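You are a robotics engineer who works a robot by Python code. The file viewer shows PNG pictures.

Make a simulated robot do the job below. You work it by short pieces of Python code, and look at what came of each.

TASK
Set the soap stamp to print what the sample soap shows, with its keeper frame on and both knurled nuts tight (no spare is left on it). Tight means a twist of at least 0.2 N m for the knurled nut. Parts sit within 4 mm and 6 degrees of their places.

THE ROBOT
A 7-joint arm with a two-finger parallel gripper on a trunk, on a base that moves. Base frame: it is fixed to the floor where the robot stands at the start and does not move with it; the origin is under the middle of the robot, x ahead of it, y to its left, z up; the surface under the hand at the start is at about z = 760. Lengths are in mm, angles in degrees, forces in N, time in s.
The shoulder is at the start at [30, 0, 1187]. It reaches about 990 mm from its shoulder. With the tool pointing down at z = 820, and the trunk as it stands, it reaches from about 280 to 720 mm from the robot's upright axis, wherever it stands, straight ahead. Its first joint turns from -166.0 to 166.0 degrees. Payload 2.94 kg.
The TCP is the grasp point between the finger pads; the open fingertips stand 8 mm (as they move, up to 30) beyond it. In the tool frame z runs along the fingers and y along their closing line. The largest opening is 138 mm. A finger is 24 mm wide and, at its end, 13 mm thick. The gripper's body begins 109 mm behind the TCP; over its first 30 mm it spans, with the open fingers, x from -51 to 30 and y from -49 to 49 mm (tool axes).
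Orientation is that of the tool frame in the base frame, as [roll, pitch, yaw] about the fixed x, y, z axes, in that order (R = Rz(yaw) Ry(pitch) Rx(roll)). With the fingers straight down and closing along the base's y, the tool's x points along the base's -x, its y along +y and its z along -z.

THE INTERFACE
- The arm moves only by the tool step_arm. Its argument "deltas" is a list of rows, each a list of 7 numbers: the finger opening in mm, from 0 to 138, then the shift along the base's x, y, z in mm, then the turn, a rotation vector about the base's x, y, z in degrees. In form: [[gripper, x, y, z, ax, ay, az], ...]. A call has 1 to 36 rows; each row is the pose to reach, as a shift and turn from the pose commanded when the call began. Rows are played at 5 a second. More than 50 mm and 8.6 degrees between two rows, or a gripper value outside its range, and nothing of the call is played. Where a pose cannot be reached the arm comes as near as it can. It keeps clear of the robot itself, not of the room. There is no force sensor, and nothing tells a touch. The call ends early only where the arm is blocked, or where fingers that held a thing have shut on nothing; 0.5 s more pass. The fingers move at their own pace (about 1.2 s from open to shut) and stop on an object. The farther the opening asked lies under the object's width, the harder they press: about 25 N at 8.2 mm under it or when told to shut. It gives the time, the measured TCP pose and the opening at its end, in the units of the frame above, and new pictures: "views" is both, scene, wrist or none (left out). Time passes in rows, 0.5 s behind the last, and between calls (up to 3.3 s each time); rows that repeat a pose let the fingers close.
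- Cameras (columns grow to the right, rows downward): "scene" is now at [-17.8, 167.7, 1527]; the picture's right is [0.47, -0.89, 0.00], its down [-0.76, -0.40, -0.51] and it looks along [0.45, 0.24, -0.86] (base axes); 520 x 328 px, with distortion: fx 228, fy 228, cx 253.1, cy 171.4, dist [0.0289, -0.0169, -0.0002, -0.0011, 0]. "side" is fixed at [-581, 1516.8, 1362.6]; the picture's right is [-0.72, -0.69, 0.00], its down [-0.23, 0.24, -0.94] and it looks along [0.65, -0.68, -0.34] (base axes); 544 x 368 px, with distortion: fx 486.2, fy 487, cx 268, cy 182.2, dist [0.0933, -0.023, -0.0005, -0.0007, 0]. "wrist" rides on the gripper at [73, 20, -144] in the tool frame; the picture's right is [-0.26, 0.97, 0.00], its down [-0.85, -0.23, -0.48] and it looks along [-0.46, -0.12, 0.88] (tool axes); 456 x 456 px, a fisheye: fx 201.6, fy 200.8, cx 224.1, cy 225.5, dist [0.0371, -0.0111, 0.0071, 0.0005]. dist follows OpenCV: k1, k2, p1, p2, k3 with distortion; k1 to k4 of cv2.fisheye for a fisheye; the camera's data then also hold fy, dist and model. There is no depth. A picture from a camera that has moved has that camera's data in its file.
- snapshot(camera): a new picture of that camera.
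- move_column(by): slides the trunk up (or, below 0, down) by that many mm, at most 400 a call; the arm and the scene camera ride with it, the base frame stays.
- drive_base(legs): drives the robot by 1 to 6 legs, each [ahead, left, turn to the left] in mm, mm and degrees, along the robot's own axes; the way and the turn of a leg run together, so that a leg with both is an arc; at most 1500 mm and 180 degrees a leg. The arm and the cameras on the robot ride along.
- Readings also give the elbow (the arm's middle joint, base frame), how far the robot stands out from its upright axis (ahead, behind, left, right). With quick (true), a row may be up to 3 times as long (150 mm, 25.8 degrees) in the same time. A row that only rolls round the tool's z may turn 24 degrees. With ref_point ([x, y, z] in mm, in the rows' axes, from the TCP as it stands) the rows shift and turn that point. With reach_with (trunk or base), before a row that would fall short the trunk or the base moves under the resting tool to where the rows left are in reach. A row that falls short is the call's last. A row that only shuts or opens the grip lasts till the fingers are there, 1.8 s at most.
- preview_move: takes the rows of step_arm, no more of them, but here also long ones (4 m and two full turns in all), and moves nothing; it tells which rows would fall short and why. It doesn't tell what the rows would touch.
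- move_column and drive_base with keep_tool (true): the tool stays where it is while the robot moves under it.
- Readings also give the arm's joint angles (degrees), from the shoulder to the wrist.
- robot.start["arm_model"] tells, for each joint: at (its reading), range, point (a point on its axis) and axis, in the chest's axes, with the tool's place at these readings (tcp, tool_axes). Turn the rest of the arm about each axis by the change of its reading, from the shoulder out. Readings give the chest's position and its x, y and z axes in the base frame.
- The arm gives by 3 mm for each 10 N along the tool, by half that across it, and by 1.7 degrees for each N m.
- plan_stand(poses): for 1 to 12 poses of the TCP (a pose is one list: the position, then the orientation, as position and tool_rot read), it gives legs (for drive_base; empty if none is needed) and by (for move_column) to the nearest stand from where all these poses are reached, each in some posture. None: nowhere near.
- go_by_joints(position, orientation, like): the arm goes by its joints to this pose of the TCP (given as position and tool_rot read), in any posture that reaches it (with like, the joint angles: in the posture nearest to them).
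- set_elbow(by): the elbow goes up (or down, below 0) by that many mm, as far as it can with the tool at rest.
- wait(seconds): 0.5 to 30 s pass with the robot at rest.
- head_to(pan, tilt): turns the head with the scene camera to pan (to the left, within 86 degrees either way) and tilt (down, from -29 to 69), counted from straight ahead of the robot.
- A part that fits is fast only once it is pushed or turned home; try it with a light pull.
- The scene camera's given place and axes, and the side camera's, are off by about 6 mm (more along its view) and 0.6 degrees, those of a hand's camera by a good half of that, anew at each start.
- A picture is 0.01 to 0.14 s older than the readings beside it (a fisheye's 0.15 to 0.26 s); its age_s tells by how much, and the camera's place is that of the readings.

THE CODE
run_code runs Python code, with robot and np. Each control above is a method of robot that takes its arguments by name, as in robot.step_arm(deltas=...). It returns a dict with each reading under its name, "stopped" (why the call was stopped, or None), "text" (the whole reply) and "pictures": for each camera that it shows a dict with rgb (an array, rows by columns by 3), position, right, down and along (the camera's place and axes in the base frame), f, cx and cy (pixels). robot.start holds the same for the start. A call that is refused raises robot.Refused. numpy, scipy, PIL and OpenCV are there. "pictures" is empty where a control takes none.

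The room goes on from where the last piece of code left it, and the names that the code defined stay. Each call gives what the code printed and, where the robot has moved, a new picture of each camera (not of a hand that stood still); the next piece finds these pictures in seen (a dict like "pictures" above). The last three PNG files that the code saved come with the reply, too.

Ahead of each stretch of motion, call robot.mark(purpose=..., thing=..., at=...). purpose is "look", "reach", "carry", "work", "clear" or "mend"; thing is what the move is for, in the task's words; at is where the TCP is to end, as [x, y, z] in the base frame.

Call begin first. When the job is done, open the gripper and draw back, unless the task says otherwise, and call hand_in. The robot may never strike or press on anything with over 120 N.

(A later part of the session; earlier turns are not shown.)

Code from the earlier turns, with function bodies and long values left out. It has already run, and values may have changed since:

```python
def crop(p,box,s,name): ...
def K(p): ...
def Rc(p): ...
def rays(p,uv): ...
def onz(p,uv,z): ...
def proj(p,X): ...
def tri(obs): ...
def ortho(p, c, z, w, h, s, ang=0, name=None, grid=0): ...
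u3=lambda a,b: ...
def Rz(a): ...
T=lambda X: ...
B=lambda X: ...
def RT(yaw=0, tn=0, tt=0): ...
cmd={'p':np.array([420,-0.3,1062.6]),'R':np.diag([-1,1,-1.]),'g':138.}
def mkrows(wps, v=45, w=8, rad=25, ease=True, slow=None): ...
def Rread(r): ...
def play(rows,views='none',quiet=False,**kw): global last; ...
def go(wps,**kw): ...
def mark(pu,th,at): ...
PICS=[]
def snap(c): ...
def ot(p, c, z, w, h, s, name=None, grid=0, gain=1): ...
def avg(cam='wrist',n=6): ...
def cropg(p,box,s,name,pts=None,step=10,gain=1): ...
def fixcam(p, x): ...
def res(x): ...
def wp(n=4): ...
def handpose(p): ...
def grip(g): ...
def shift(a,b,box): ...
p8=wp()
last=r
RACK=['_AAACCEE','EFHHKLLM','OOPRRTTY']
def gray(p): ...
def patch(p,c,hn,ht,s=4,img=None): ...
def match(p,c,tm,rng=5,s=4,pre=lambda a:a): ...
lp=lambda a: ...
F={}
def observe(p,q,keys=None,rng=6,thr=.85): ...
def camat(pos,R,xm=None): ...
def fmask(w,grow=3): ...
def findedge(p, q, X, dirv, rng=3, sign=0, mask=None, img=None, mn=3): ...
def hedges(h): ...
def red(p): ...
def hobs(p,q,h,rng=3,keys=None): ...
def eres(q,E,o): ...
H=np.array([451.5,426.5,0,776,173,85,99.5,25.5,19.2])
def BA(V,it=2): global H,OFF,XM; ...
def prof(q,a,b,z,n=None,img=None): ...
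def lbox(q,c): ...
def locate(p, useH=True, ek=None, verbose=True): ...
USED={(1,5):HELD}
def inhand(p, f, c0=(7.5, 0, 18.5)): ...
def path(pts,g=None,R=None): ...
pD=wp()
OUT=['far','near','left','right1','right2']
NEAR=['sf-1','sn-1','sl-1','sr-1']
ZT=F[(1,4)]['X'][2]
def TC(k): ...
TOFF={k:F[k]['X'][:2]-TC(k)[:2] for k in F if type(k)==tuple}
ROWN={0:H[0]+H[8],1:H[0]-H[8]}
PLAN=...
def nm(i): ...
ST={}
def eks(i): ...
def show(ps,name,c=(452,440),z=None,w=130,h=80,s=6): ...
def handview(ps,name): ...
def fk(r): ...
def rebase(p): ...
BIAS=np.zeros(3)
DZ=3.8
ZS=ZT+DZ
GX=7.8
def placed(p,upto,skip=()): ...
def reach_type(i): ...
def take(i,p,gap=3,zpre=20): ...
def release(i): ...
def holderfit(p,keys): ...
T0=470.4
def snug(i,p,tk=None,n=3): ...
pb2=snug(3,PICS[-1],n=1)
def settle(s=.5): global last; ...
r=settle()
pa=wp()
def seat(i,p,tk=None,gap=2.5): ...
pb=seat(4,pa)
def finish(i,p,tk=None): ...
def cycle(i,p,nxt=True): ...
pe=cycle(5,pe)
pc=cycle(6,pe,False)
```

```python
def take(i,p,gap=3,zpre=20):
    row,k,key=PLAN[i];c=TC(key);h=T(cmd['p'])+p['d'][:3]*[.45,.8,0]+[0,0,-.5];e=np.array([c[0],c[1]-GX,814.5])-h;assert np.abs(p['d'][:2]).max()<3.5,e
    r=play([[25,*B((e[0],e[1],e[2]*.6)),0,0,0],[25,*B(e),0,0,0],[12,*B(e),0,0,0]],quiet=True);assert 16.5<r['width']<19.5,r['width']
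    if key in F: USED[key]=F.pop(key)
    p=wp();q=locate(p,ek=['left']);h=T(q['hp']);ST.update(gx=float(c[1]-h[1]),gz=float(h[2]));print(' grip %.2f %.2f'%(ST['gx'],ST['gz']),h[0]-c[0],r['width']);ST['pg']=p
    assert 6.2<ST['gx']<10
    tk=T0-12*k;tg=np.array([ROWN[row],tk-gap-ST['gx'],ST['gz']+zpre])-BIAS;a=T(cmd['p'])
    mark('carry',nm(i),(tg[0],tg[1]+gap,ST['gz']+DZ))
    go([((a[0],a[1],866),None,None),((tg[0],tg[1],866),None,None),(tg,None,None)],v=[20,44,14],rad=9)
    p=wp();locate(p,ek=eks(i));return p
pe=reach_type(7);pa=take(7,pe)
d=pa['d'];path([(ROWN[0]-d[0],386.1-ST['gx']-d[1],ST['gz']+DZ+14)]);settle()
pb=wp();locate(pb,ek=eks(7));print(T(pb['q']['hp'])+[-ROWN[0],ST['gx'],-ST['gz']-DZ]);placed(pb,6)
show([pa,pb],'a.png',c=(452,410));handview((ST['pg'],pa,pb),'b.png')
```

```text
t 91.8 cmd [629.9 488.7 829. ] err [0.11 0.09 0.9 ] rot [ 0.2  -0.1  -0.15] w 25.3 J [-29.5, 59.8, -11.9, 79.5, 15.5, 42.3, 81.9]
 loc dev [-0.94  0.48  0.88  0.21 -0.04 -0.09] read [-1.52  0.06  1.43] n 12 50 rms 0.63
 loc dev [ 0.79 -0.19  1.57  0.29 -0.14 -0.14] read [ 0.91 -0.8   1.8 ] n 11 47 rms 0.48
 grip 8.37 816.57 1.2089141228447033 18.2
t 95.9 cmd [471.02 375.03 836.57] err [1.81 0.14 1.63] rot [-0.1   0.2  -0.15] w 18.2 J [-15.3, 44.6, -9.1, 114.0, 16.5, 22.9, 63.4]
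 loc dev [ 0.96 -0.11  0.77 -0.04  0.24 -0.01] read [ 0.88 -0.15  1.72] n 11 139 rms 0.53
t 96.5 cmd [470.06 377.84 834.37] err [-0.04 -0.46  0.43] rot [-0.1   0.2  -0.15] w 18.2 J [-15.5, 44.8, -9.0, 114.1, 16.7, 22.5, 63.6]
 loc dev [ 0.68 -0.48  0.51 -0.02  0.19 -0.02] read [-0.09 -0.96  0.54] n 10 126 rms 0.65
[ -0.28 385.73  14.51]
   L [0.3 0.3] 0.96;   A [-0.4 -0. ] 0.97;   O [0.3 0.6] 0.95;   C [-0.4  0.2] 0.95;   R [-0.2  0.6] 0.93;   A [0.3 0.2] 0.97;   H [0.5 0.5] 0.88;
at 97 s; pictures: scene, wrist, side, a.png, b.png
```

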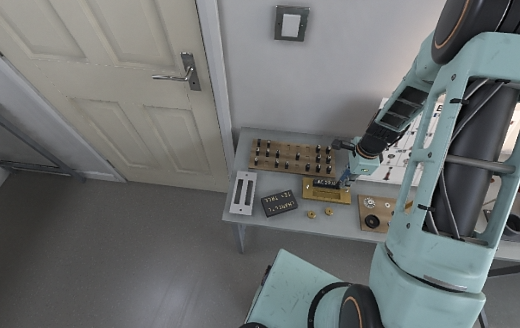

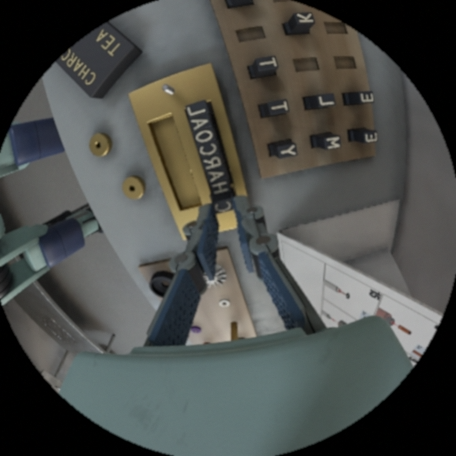

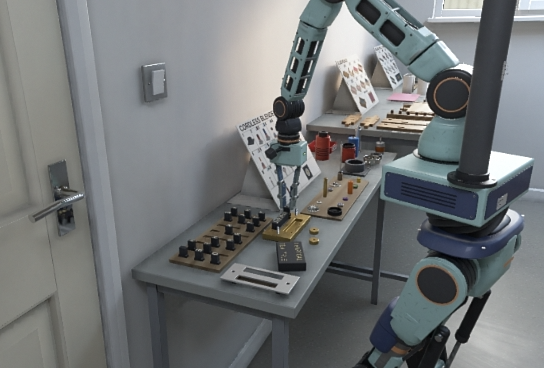

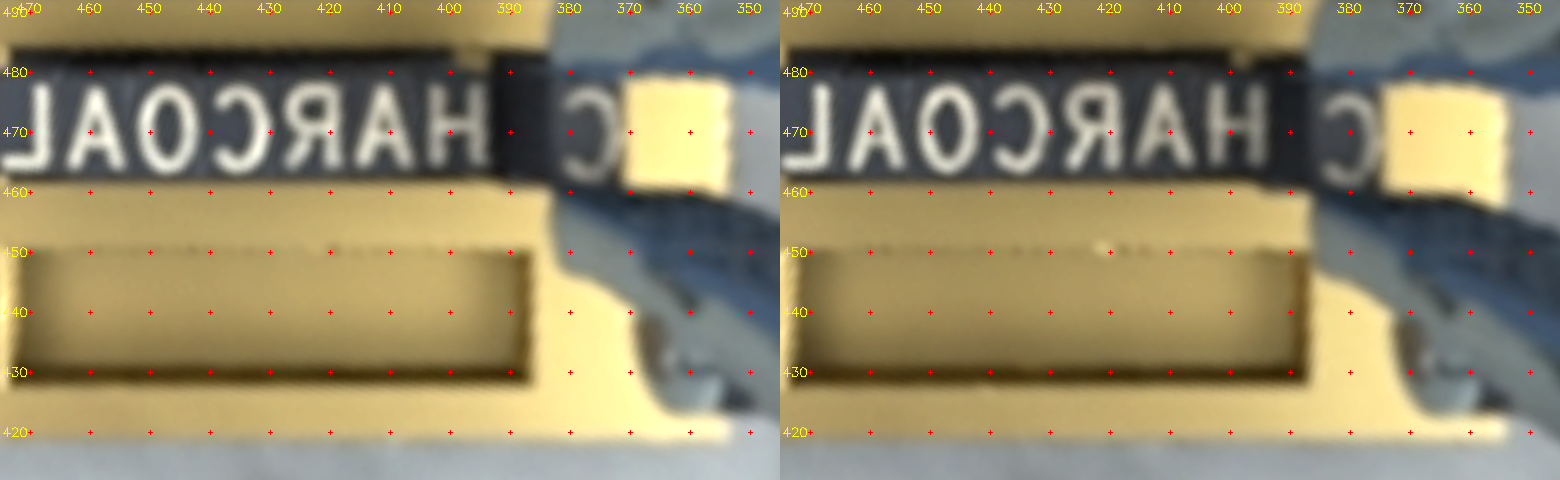

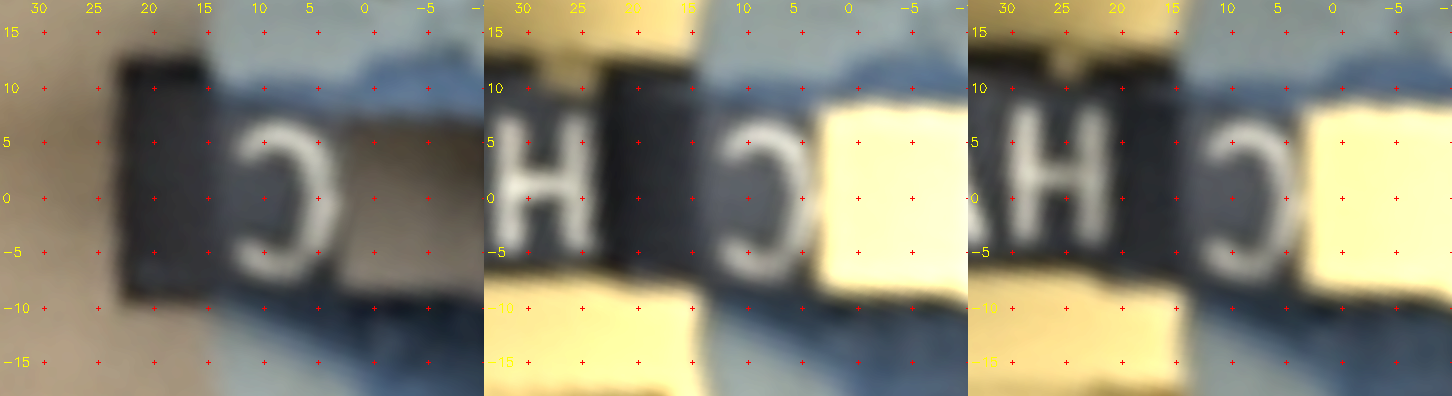

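```python
a=T(cmd['p'])+(.2,.3,0)
path([a-(0,0,z) for z in(2.5,5,8.5,12,14.3)])
pc=wp();locate(pc,ek=eks(7));e=T(pc['q']['hp'])+[-ROWN[0],ST['gx'],-ST['gz']-DZ];print(e);placed(pc,7)
assert e[2]<2.5
pd=release(7)
show([pc,pd],'a.png',c=(452,420));handview((pb,pc,pd),'b.png')
```

```text
t 98.2 cmd [470.26 378.14 820.07] err [ 2.42 -1.64 -0.07] rot [-0.1   0.2  -0.15] w 18.2 J [-15.1, 47.0, -8.3, 113.5, 17.1, 20.9, 63.3]
 loc dev [ 0.69  0.2   0.77  0.01  0.26 -0.03] read [ 1.47 -0.57  0.1 ] n 11 130 rms 0.60
[ -0.07 386.71   0.47]
   L [0.4 0.3] 0.97;   A [-0.3  0.1] 0.97;   O [0.3 0.6] 0.95;   C [-0.4  0.2] 0.95;   R [-0.1  0.7] 0.95;   A [0.4 0.3] 0.96;   H [0.6 0.7] 0.95;
 loc dev [ 0.69  0.16  0.02 -0.01  0.23 -0.02] read [ 1.25 -0.57  0.14] n 10 98 rms 0.44
   L [0.3 0.2] 0.96;   A [-0.3 -0. ] 0.96;   O [0.3 0.5] 0.96;   C [-0.4  0.1] 0.95;   R [-0.1  0.6] 0.95;   A [0.4 0.1] 0.95;   H [0.8 0.5] 0.95;   C [-0.5  0.5] 0.76;
at 99 s; pictures: scene, wrist, side, a.png, b.png
```

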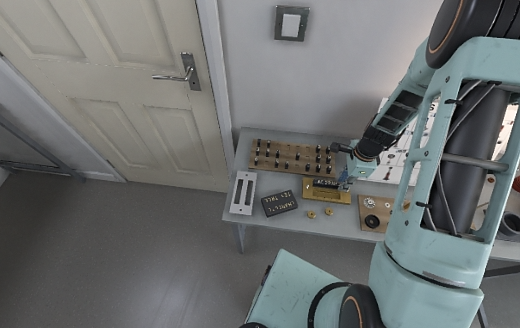

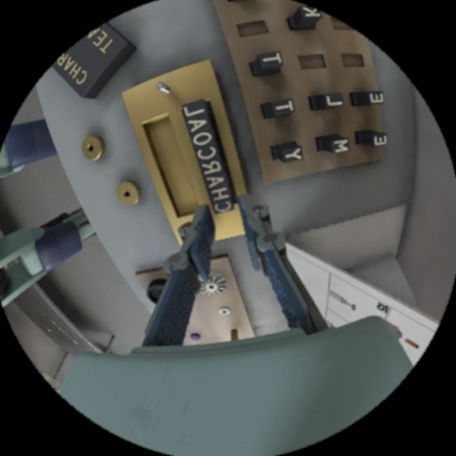

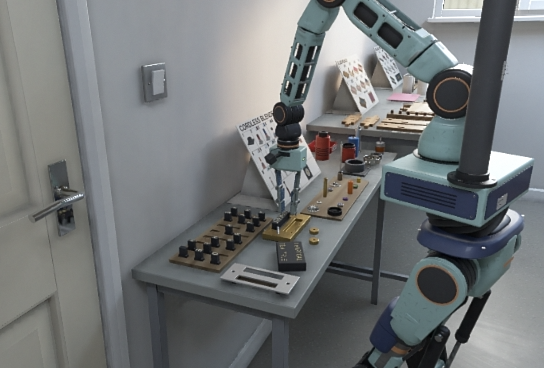

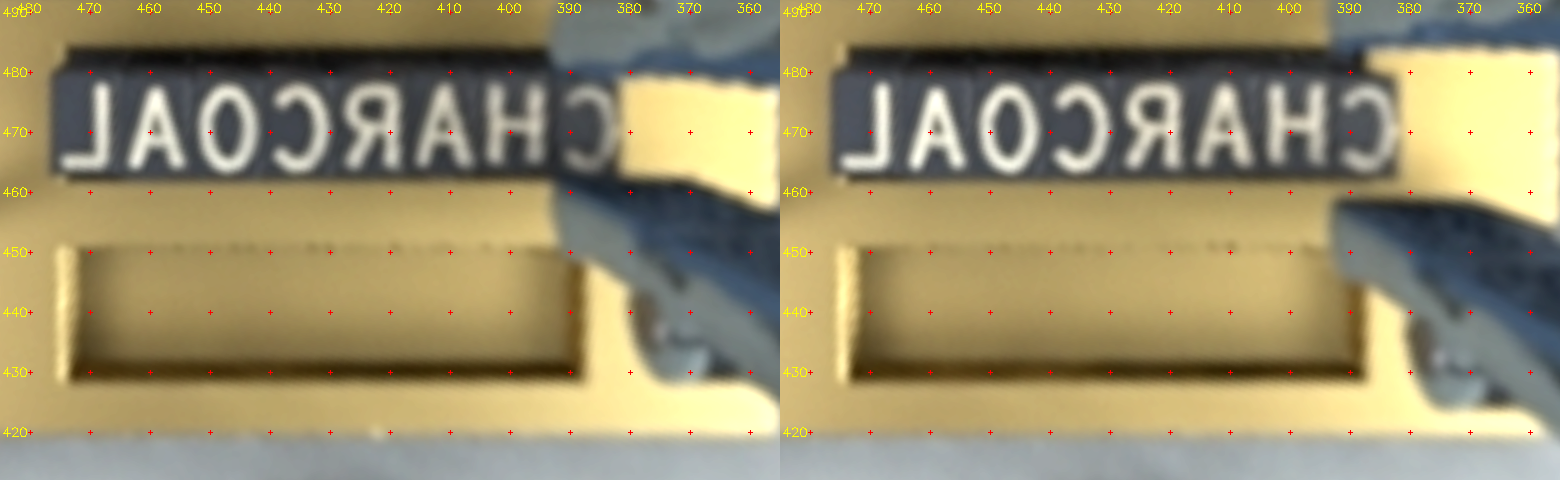

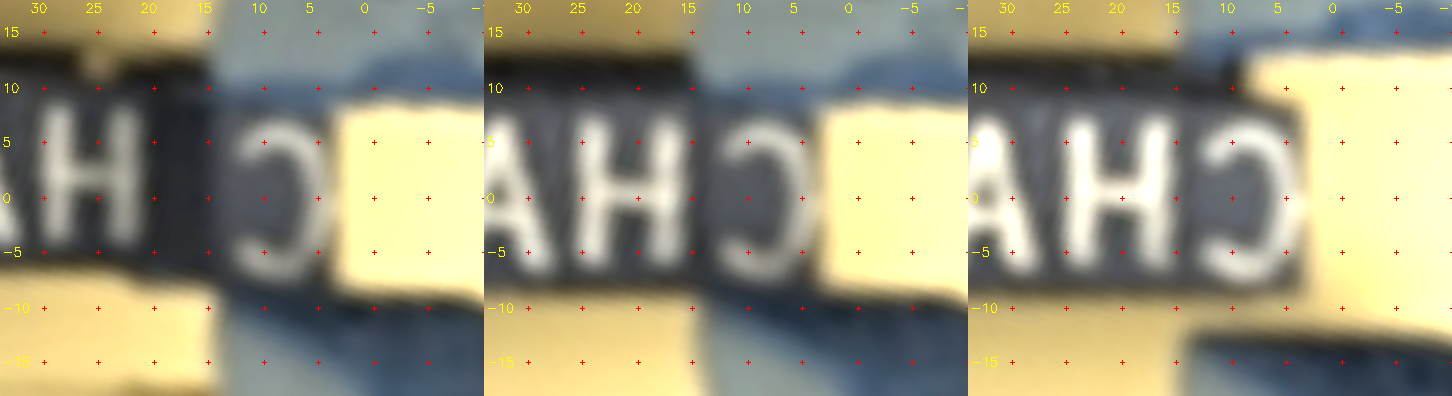

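```python
for k in range(7):
    c=np.array([ROWN[0],T0-12*k,ZS]);F[f'p{k}']=dict(X=c,tm=np.maximum(patch(pd['q'],c,8,5),60),pre=lambda a:np.maximum(a,60))
def eks(i): return OUT+(NEAR if i<8 else [])
def placed(p,upto,skip=()):
    out={};q=p['q']
    for row,k,key in PLAN[(8 if upto>7 and not skip else 0):upto+1]:
        if key not in USED:continue
        c=np.array([ROWN[row],T0-12*k,ZS])
        X,cc=match(q,c,USED[key]['tm'][4:-4,4:-4],3,pre=lambda a:np.clip(a,50,150))
        if cc>.65: out[(row,k)]=X[:2]-TOFF[key]-c[:2];print('  ',RACK[key[0]][key[1]],out[(row,k)].round(1),'%.2f'%cc,end=';')
    print();return out
def release(i):
    mark('clear',nm(i),T(cmd['p'])+(0,0,30))
    play([[24,0,0,0,0,0,0]],quiet=True);p=wp();locate(p,ek=eks(i+1));p['placed']=placed(p,i);return p
def reach_type(i):
    c=TC(PLAN[i][2]);tg=(c[0],c[1]-GX,814.5);a=T(cmd['p'])
    mark('reach',nm(i),tg)
    go([((a[0],a[1],850),None,None),((tg[0],tg[1],850),RT(90.15),None),((tg[0],tg[1],829),None,None)],v=[20,44,16],rad=11)
    p=wp();locate(p,ek=['left']);return p
def take(i,p,gap=3,zpre=20):
    row,k,key=PLAN[i];c=TC(key);h=T(cmd['p'])+p['d'][:3]*[.35,.7,0]+[0.2,0,-.3];e=np.array([c[0],c[1]-GX,814.5])-h;assert np.abs(p['d'][:2]).max()<3.5,e
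    g=cmd['g'];r=play([[g,*B((e[0],e[1],e[2]*.6)),0,0,0],[g,*B(e),0,0,0],[11,*B(e),0,0,0]],quiet=True);assert 16.5<r['width']<19.5,r['width']
    if key in F: USED[key]=F.pop(key)
    p=wp();q=locate(p,ek=['left']);h=T(q['hp']);ST.update(gx=float(c[1]-h[1]),gz=float(h[2]));print(' grip %.2f %.2f'%(ST['gx'],ST['gz']),h[0]-c[0],r['width']);ST['pg']=p
    assert 6.2<ST['gx']<10
    tk=T0-12*k;tg=np.array([ROWN[row],tk-gap-ST['gx'],max(ST['gz']+zpre,834)])-BIAS;a=T(cmd['p'])
    mark('carry',nm(i),(tg[0],tg[1]+gap,ST['gz']+DZ))
    go([((a[0],a[1],867),None,None),((tg[0],tg[1],867),None,None),(tg,None,None)],v=[20,44,14],rad=9)
    p=wp();locate(p,ek=eks(i));return p
pe=reach_type(8)
pc=cycle(8,pe,False);placed(pc,8,True)
```

```text
t 100.8 cmd [629.9 408.7 829. ] err [0.81 0.71 0.8 ] rot [-0.1   0.3  -0.15] w 25.5 J [-21.4, 60.7, -11.4, 77.7, 14.6, 43.4, 75.0]
 loc dev [ 0.43  1.94  0.63 -0.02  0.36 -0.01] read [0.43 1.18 0.18] n 14 49 rms 0.70
 loc dev [ 1.42  0.6   0.23  0.02  0.38 -0.05] read [ 1.51 -0.43  0.12] n 14 49 rms 0.62
 grip 8.56 815.03 1.069135463302132 17.8
t 104.9 cmd [432.98 458.84 835.03] err [ 0.36 -1.04  1.07] rot [-0.1   0.3  -0.15] w 17.8 J [-25.3, 41.4, -7.7, 123.4, 18.3, 16.6, 71.9]
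 loc dev [-1.24 -0.4   2.2   0.09  0.37 -0.01] read [-0.87 -0.29  1.08] n 15 95 rms 0.48
t 106.2 cmd [434.22 462.94 817.81] err [-1.81 -1.6   7.59] rot [ 0.2   0.5  -0.15] w 18.5 J [-25.1, 43.4, -7.1, 122.4, 18.8, 15.8, 71.8]
 loc dev [-1.51 -2.35  7.6   0.25  0.39 -0.07] read [-1.76 -1.58  7.14] n 14 92 rms 0.40
  seat drift [-0.27 -1.95  6.58]
  left [ 0.27  1.75 -6.58]
Traceback (most recent call last):
  File "code41", line 32, in <module>
    pc=cycle(8,pe,False);placed(pc,8,True)
  File "code38", line 11, in cycle
    pb=seat(i,pa);pc=finish(i,pb);show([pa,pc],'a.png');handview((ST['pg'],pa,pb),'b.png')
                     ~~~~~~^^^^^^
  File "code38", line 4, in finish
    e=np.array([ROWN[row],tk-ST['gx'],ST['gz']+DZ])-T(p['q']['hp']);print('  left',e);assert np.abs(e).max()<3.2
                                                                                             ^^^^^^^^^^^^^^^^^^^
AssertionError
at 106 s; pictures: scene, wrist, side
```

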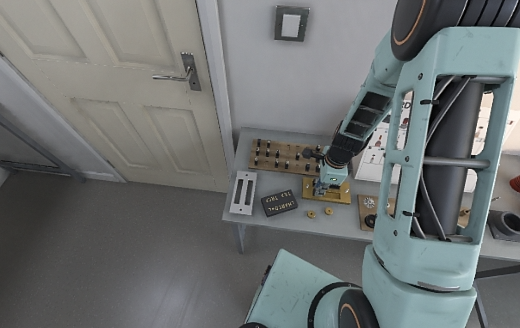

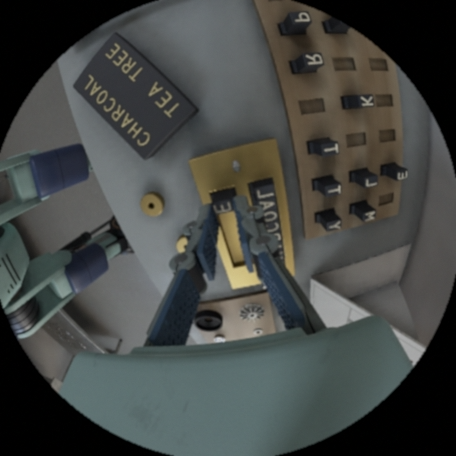

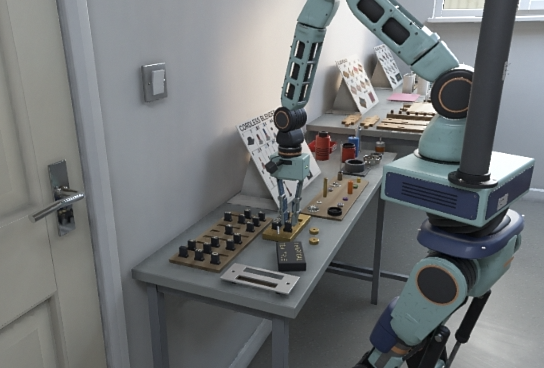

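```python
pa,pb=PICS[-2:];pc=wp();locate(pc,ek=OUT);print(holderfit(pc,OUT)[6:]);placed(pc,7)
show([pa,pc],'a.png',c=(440,460),z=H[3],w=80,h=60,s=10);handview((ST['pg'],pa,pc),'b.png')
crop(avg('side',12),(255,195,315,250),16,'c.png')
```

```text
loc dev [-1.51 -2.35  7.6   0.25  0.39 -0.07] read [-1.76 -1.58  7.14] n 14 92 rms 0.41
[-0.04  0.02 -0.14]
   L [0.3 0.5] 0.95;   A [-0.2  0.2] 0.94;   A [0.5 0.5] 0.69;
at 106 s; pictures: a.png, b.png, c.png
```

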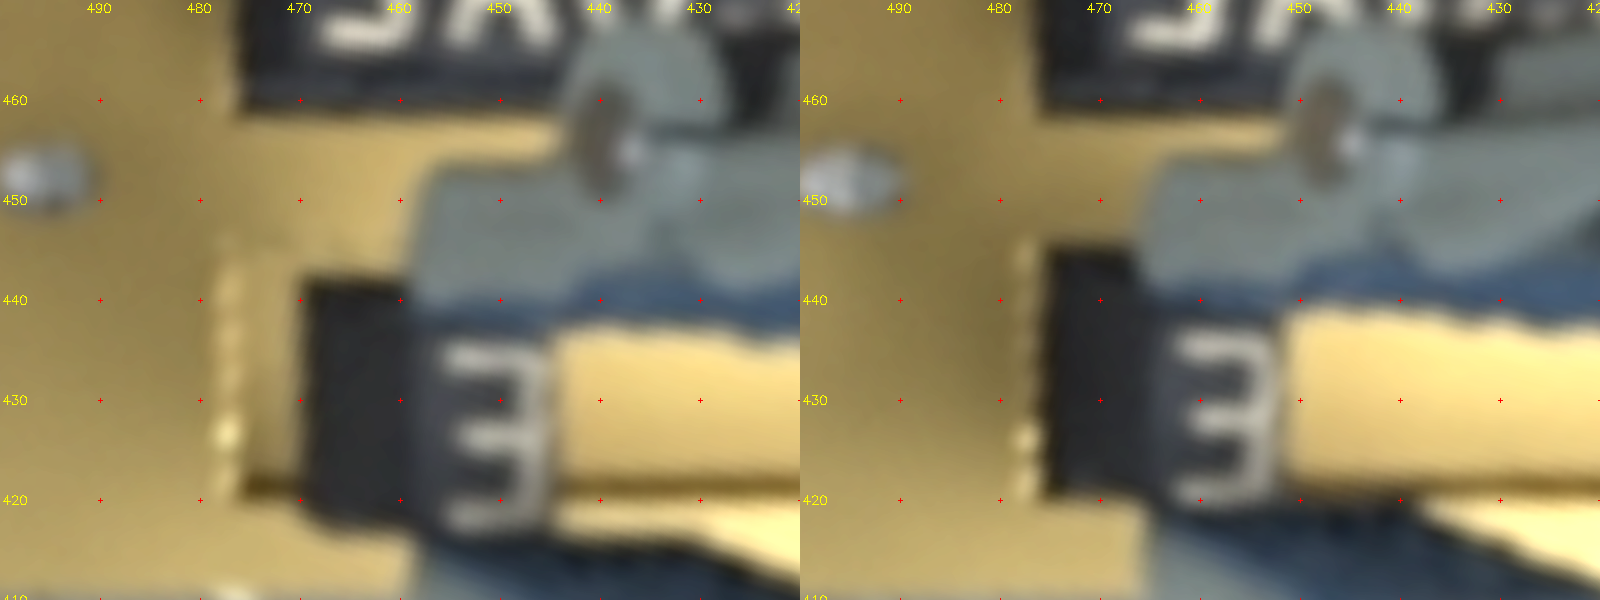

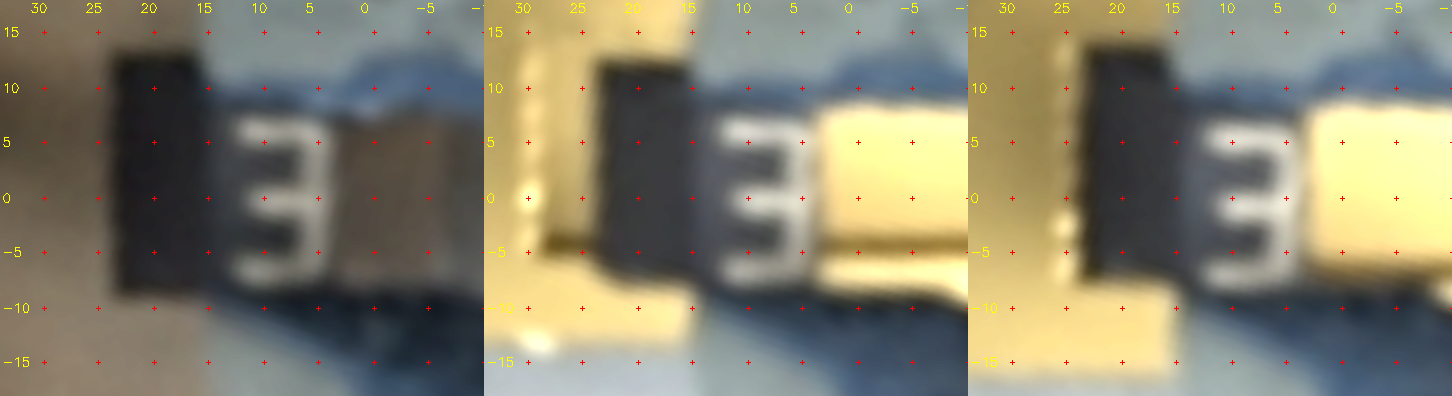

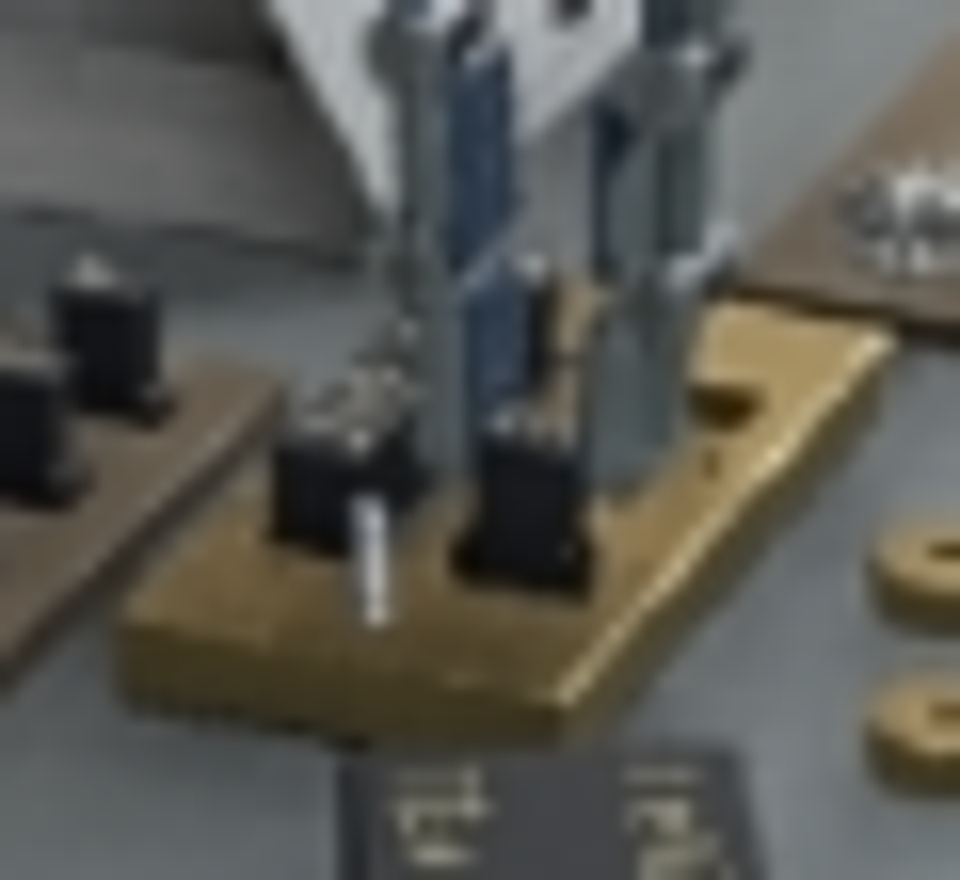

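```python
mark('mend','type E',(432.8,462,818.8))
path([(433.8,461.5,823),(433.3,460.5,827.5)]);settle()
pd_=wp();locate(pd_,ek=OUT);print(T(pd_['q']['hp']))
show([pc,pd_],'a.png',c=(440,460),z=H[3],w=80,h=60,s=10);handview((pa,pc,pd_),'b.png')
for p in(p8,pd,pD):
    X,v=prof(p['q'],(416,460),(452,460),H[3],img=red(p));print(T(p['q']['position']),v.round().astype(int))
```

```text
t 107.1 cmd [433.3 460.5 827.5] err [ 2.31 -0.03  0.3 ] rot [-0.    0.2  -0.15] w 18.5 J [-25.3, 42.7, -7.3, 122.7, 18.7, 15.8, 71.9]
 loc dev [ 1.37 -0.19  0.28  0.14  0.27 -0.03] read [1.1  0.57 0.73] n 14 92 rms 0.39
[434.67 460.31 827.78]
[470.59 502.04 936.28] [122 122 122 122 122 119 112 100  82  64  50  42  39  42  48  56  63  70  73  75  77  78  78  80  82  83  84  85  87  88  88  88  89  90  90  90  90  89  89
  88  88  88  87  86  85  84  83  81  79  76  74  73  72  71  71  70  70  72  78  87  96 102 105 106 105 106 107 108 109 109 110 110 111]
[490.22 452.66 958.67] [118 118 118 118 117 114 107  95  81  68  58  53  52  52  54  58  65  73  79  83  87  89  90  91  93  95  96  98 100 103 104 106 107 109 110 111 112 112 113
 114 115 115 115 116 116 116 115 114 114 114 113 112 111 111 110 110 108 106 104 105 108 113 116 117 117 117 116 116 116 115 114 113 113]
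[489.81 536.76 954.37] [155 156 157 156 152 144 131 115  97  80  66  57  53  55  62  71  82  92 100 106 110 113 115 117 118 121 123 125 128 131 134 137 139 141 142 143 145 147 148
 149 150 151 153 155 155 155 154 150 144 133 120 107  95  87  82  80  79  78  77  77  76  76  76  74  74  73  72  70  68  65  62  58  53]
at 108 s; pictures: scene, wrist, side, a.png, b.png
```

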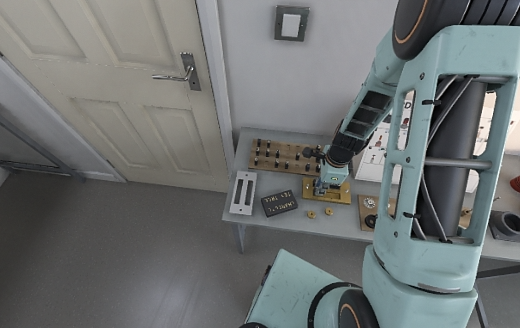

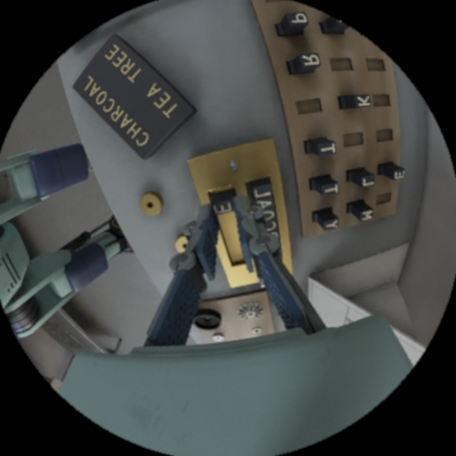

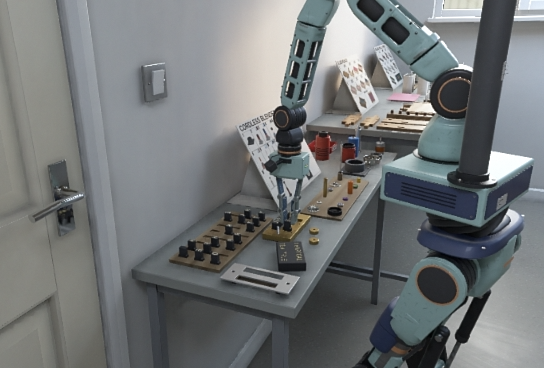

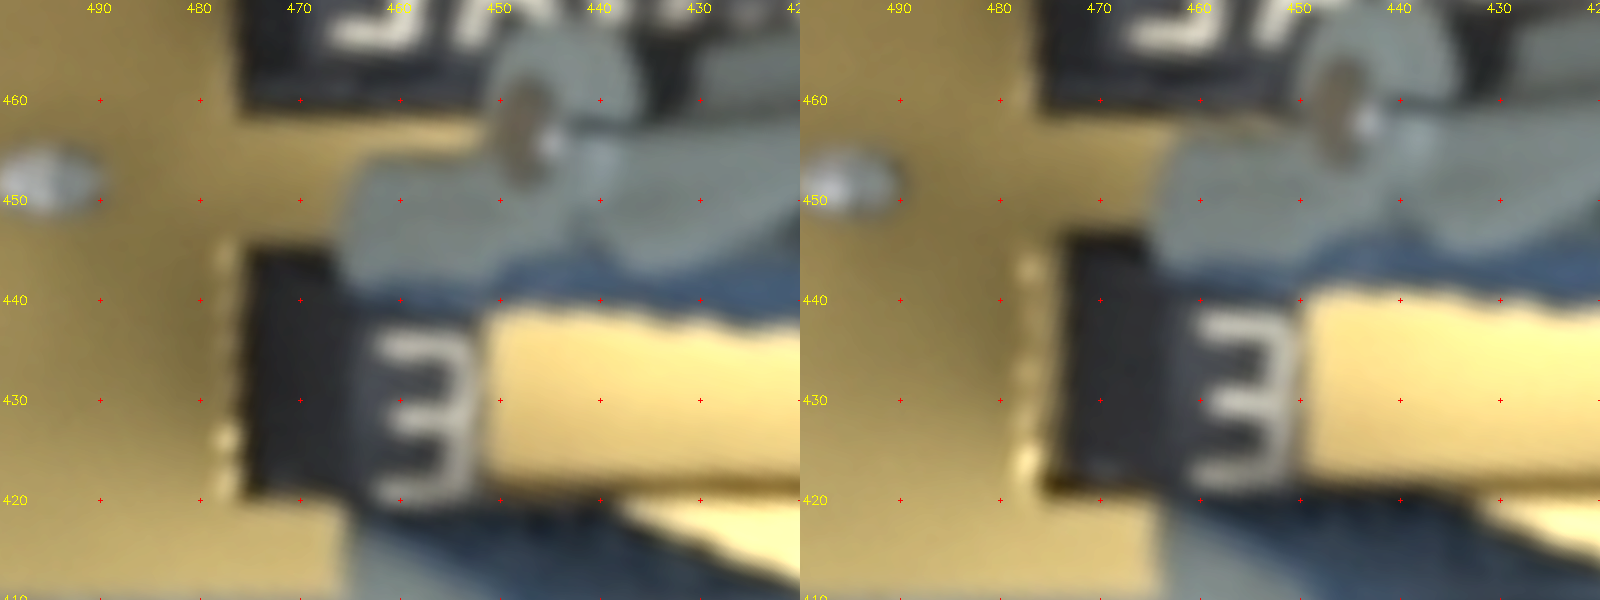

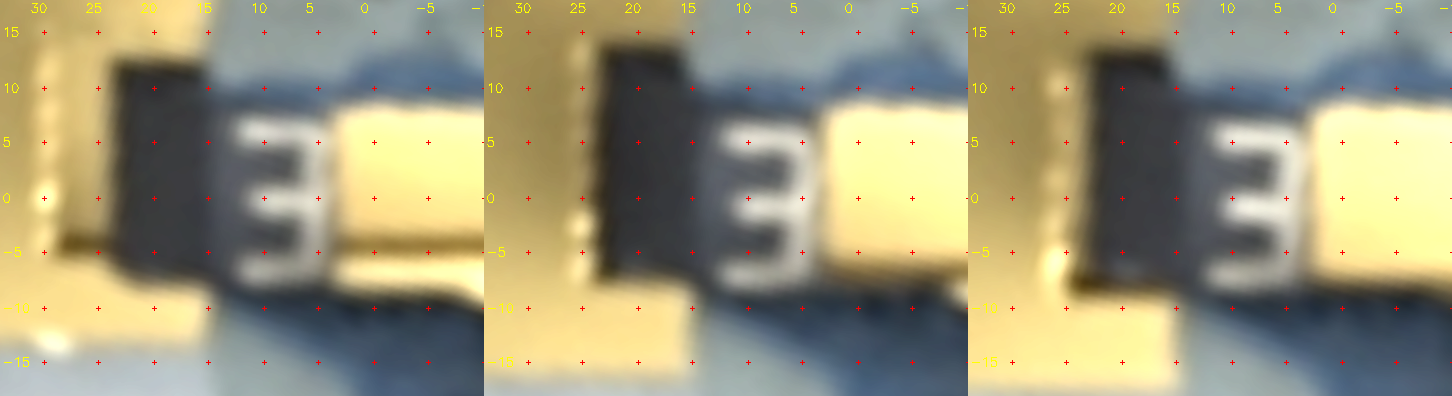

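```python
def footfar(p):
    # n of the held type's far foot edge, in the hand and on the table
    q=dict(rgb=p['rgb'],**camat(np.zeros(3),RT(90)));zb=-(ST['gz']-ZT)-29.6;x=ST['gx']+6
    X=np.array([(12,x,zb+z) for z in np.linspace(3.5,8,5)]);uv,nr,ok=findedge(p,q,X,np.array([1,0,0.]),3,1,None,red(p))
    d=T(rays(q,uv));c=T(q['position']);Y=c+d*((x-c[1])/d[:,1])[:,None];y=np.median(Y[ok,0])
    return y,T(p['q']['hp']+p['q']['hR']@[x,y,-zb])[0]
for p in(pa,pc,pd_):print(footfar(p))
path([T(cmd['p'])+(-2.1,0,0)]);settle()
pe=wp();locate(pe,ek=OUT);print(T(pe['q']['hp']),footfar(pe))
show([pd_,pe],'a.png',c=(440,460),z=H[3],w=80,h=60,s=10)
```

```text
(np.float64(11.786816088741308), np.float64(443.17616238291504))
(np.float64(13.3496527196944), np.float64(445.7075370591962))
(np.float64(13.09826446696529), np.float64(447.5124069572685))
t 108.0 cmd [431.2 460.5 827.5] err [ 2.25 -0.4   0.1 ] rot [-0.    0.2  -0.15] w 18.5 J [-25.4, 42.6, -7.3, 123.2, 18.8, 15.5, 71.9]
 loc dev [ 1.21  0.6   0.39  0.11  0.25 -0.03] read [0.81 0.19 0.33] n 14 93 rms 0.35
[432.41 461.1  827.89] (np.float64(13.695760431418066), np.float64(445.865620117404))
at 109 s; pictures: scene, wrist, side, a.png
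```

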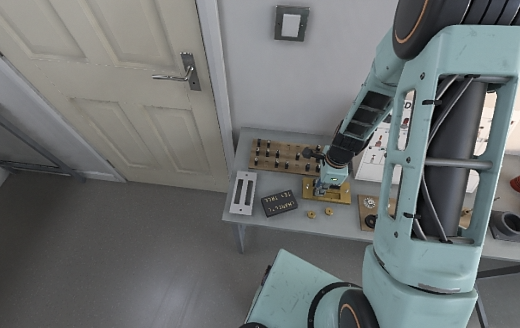

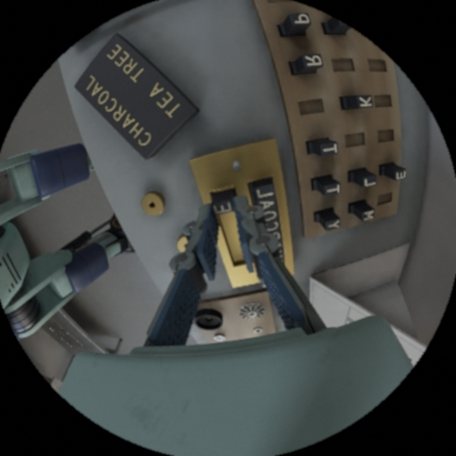

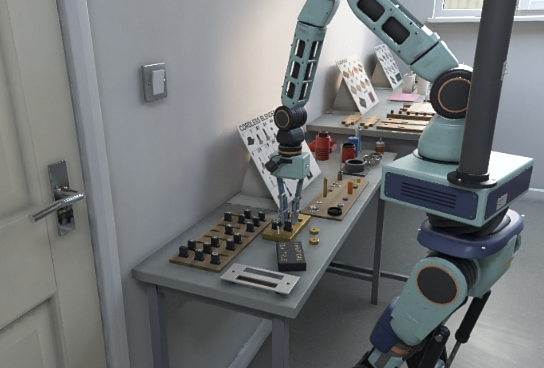

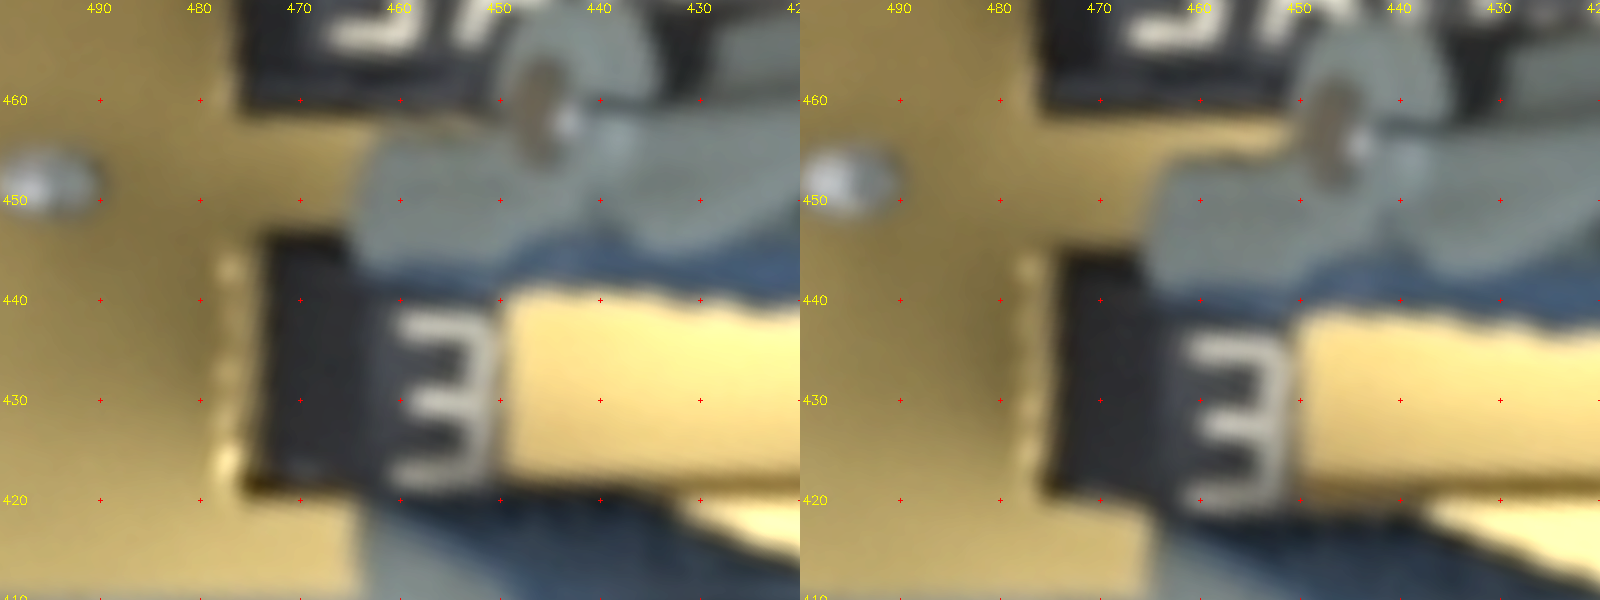

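```python
a=T(cmd['p'])+(-.5,-.3,0)
path([a-(0,0,z) for z in(.5,2.5,5)])
pf=wp();locate(pf,ek=OUT);h=T(pf['q']['hp']);print(h,T(fk(last)))
assert T(fk(last))[2]<824.2
d=pf['d'];t=T0+.4-ST['gx']-d[1]
path([(a[0]+.3,t,820.3),(a[0]+.5,t+.2,818.6)])
pg=wp();locate(pg,ek=OUT)
pc=finish(8,pg);placed(pc,8,True)
show([pf,pc],'a.png');handview((pe,pf,pg),'b.png')
```

```text
t 109.4 cmd [430.7 460.2 822.5] err [ 1.64 -1.08  0.8 ] rot [ 0.1   0.2  -0.15] w 18.5 J [-24.8, 43.3, -6.8, 123.1, 18.9, 14.7, 71.5]
 loc dev [ 0.89  0.3   1.71  0.15  0.21 -0.03] read [ 0.9  -0.67  0.6 ] n 13 92 rms 0.46
[431.59 460.5  824.21] [433.42 459.78 821.62]
t 110.2 cmd [431.2  462.14 818.6 ] err [0.97 0.57 1.  ] rot [ 0.1   0.3  -0.15] w 18.5 J [-25.0, 43.9, -6.7, 122.8, 19.1, 14.4, 71.7]
 loc dev [ 0.63 -0.    0.92  0.12  0.23 -0.03] read [0.41 0.08 0.83] n 13 91 rms 0.41
  left [ 1.15  0.2  -0.69]
 loc dev [ 0.63 -0.1   0.44  0.15  0.27 -0.03] read [0.37 0.04 0.83] n 13 90 rms 0.44
   E [-0.5 -0.2] 0.84;
   L [0.3 0.5] 0.95;   A [0.2 0.2] 0.80;   E [-0.5 -0.2] 0.84;
at 111 s; pictures: scene, wrist, side, a.png, b.png
```

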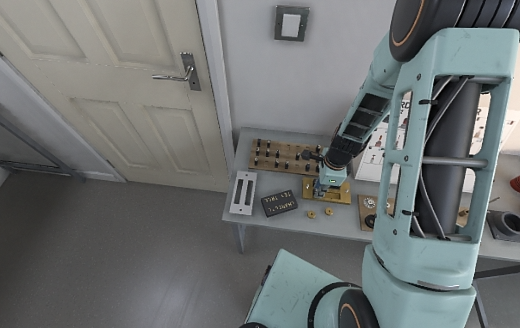

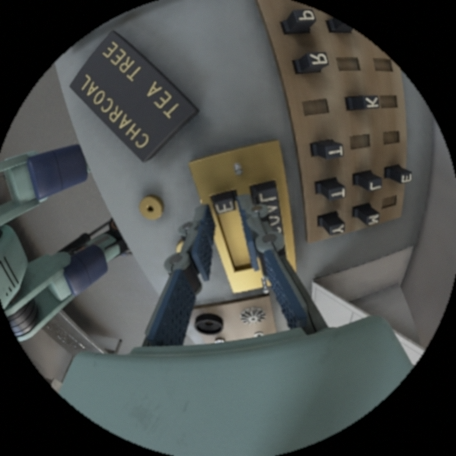

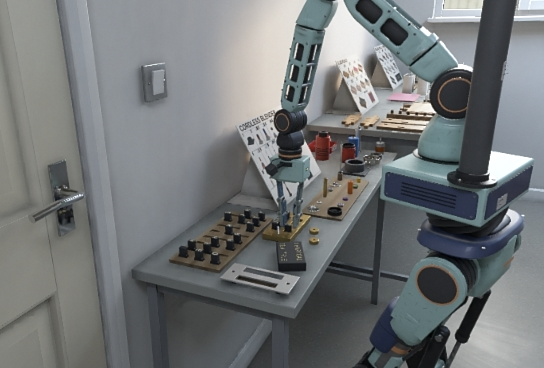

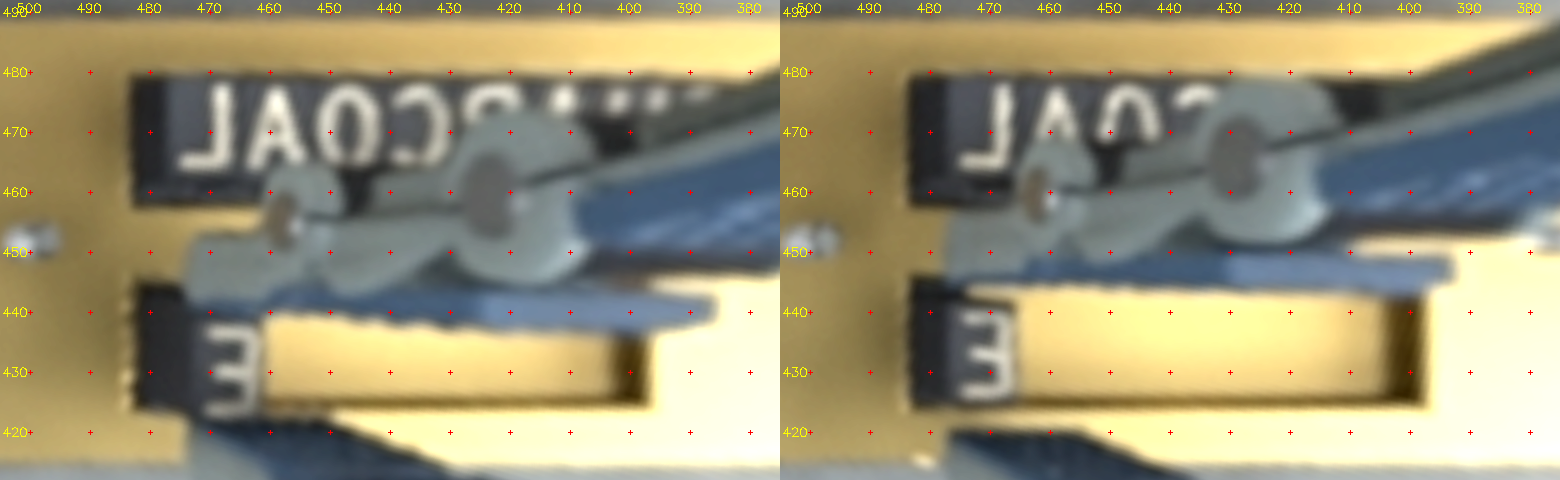

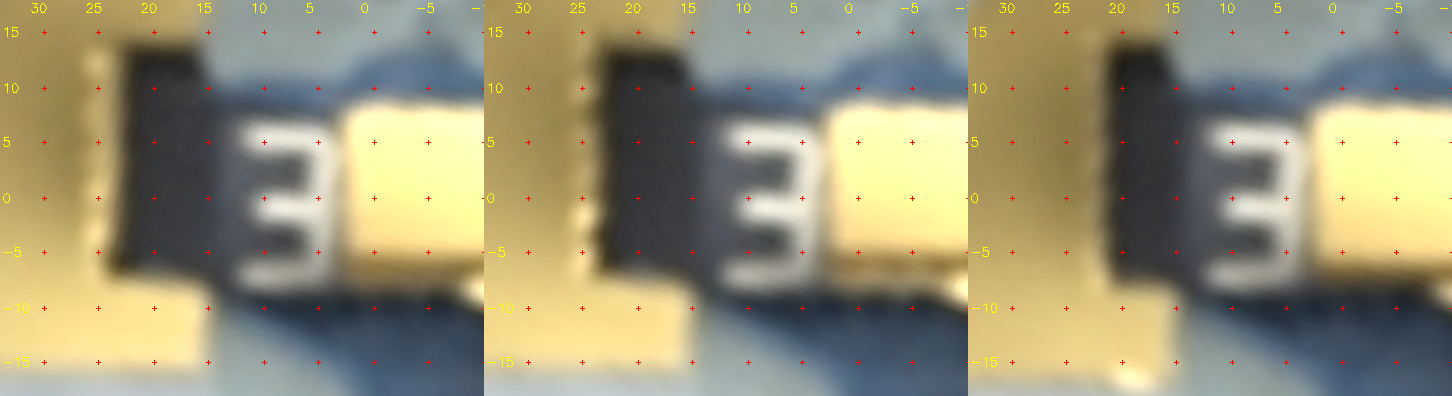

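```python
def footpos(p):
    q=p['q'];return T(q['hp']+q['hR']@[ST['gx'],0,ST['gz']-ZT+29.6])
def align(i,p,tt,ttol=1.2):
    row=PLAN[i][0]
    for it in range(4):
        f=footpos(p);e=np.array([ROWN[row]-.1-f[0],tt-f[1],0]);print('  align',e[:2],'foot',np.round(footfar(p)[0],1))
        if abs(e[0])<.45 and abs(e[1])<ttol: return p,e
        assert np.abs(e).max()<4.5 and it<3
        e[2]=min(0,ST['gz']+DZ+10.3-T(cmd['p'])[2])
        play([[cmd['g'],*B(e*.85),0,0,0],[cmd['g'],*B(e*[.9,1,1]),0,0,0]],quiet=True);p=wp();locate(p,ek=eks(i))
def cycle(i,p,nxt=True):
    row,k,key=PLAN[i];tk=T0+.5-12*k;lastk=k==7
    pa=take(i,p,zpre=17)
    pa2,e=align(i,pa,tk-(1.1 if lastk else 2.5),.5 if lastk else 1.6)
    a=T(cmd['p']);n=a[0]+e[0]*.8;t=a[1]+tk-(.9 if lastk else 0)-footpos(pa2)[1];z=ST['gz']+DZ-.4;t0=t if lastk else a[1]
    path([(n,t0,min(a[2]-2,z+9)),(n,t0,z+5.5),(n,(t0+t)/2,z+2.5),(n,t,z+1),(n,t+.2,z)])
    pb=wp();locate(pb,ek=OUT)
    pc=finish(i,pb,tk-1.5 if lastk else None);show([pa2,pc],'a.png');handview((ST['pg'],pa2,pb),'b.png')
    o=pc['placed'].get(PLAN[i][:2]);assert o is None or o[1]>-1 or lastk,o
    return reach_type(i+1) if nxt else pc
pe=reach_type(9)
pe=cycle(9,pe)
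pe=cycle(10,pe)
```

```text
t 113.0 cmd [629.9 448.7 829. ] err [ 0.9  -0.72  0.3 ] rot [ 0.1   0.3  -0.15] w 24.3 J [-26.1, 60.4, -12.9, 78.5, 16.5, 43.2, 77.4]
 loc dev [ 0.84 -0.83  2.35  0.07  0.36 -0.08] read [-0.07 -0.11  0.41] n 13 48 rms 0.74
 loc dev [ 0.1  -0.94 -1.    0.08  0.31 -0.05] read [-0.03 -1.82 -0.83] n 16 53 rms 0.64
 grip 8.16 813.80 -0.39804187608854136 18.1
t 117.2 cmd [432.98 447.24 834.  ] err [-0.07 -1.55  0.6 ] rot [ 0.1   0.3  -0.05] w 18.1 J [-23.5, 41.5, -7.6, 123.2, 18.2, 16.6, 70.3]
 loc dev [-0.25 -0.6   1.67  0.18  0.31  0.02] read [-0.47 -1.38  1.3 ] n 14 96 rms 0.43
  align [0.43 1.45] foot 12.9
t 118.5 cmd [433.33 451.39 817.2 ] err [ 0.26 -1.58 -0.5 ] rot [ 0.1   0.   -0.05] w 18.1 J [-22.9, 44.3, -6.3, 122.8, 19.0, 13.8, 70.0]
 loc dev [-0.79 -1.37  0.51  0.11 -0.06 -0.09] read [-0.22 -0.55 -0.  ] n 13 92 rms 0.41
  left [ 0.44  0.72 -0.11]
 loc dev [ 0.6  -0.72 -0.28 -0.04  0.14 -0.1 ] read [ 0.92 -1.36  0.19] n 13 92 rms 0.48
   E [-0.4 -0.2] 0.82;   E [-0.2  0. ] 0.85;
t 121.5 cmd [538.1 568.7 829. ] err [ 0.78 -2.28  0.2 ] rot [-0.1   0.2  -0.25] w 24.5 J [-41.1, 51.6, -12.9, 99.5, 19.4, 31.4, 86.3]
 loc dev [ 0.21 -1.81  2.16  0.02  0.19 -0.18] read [ 0.23 -2.76  1.19] n 11 31 rms 0.62
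 loc dev [ 0.43 -1.08  0.52  0.01  0.12 -0.18] read [ 1.   -1.11  0.68] n 11 34 rms 0.49
 grip 7.61 815.32 0.15977686233918575 18.1
t 125.4 cmd [432.98 435.79 834.  ] err [-1.14 -0.47  0.2 ] rot [-0.1   0.2  -0.35] w 18.1 J [-22.8, 41.9, -8.6, 123.3, 20.3, 16.3, 66.9]
 loc dev [-1.03 -1.27  1.31 -0.07  0.19 -0.14] read [-0.8  -0.44  0.2 ] n 14 99 rms 0.44
  align [1.1  2.32] foot 11.5
 loc dev [ 0.04 -1.23  0.01 -0.06  0.16 -0.13] read [-0.89 -1.68  0.31] n 13 95 rms 0.44
  align [-0.99 -0.04] foot 11.8
 loc dev [ 0.53 -1.14 -0.08 -0.05  0.16 -0.13] read [ 0.23 -0.87 -0.49] n 13 95 rms 0.40
  align [-0.59 -0.1 ] foot 12.1
 loc dev [ 0.98 -0.87 -0.14 -0.06  0.17 -0.13] read [ 1.2  -0.19  0.42] n 13 95 rms 0.37
  align [-0.5  -0.26] foot 12.3
Traceback (most recent call last):
  File "code46", line 24, in <module>
    pe=cycle(10,pe)
  File "code46", line 15, in cycle
    pa2,e=align(i,pa,tk-(1.1 if lastk else 2.5),.5 if lastk else 1.6)
          ~~~~~^^^^^^^^^^^^^^^^^^^^^^^^^^^^^^^^^^^^^^^^^^^^^^^^^^^^^^
  File "code46", line 9, in align
    assert np.abs(e).max()<4.5 and it<3
           ^^^^^^^^^^^^^^^^^^^^^^^^^^^^
AssertionError
at 127 s; pictures: scene, wrist, side, a.png, b.png
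```

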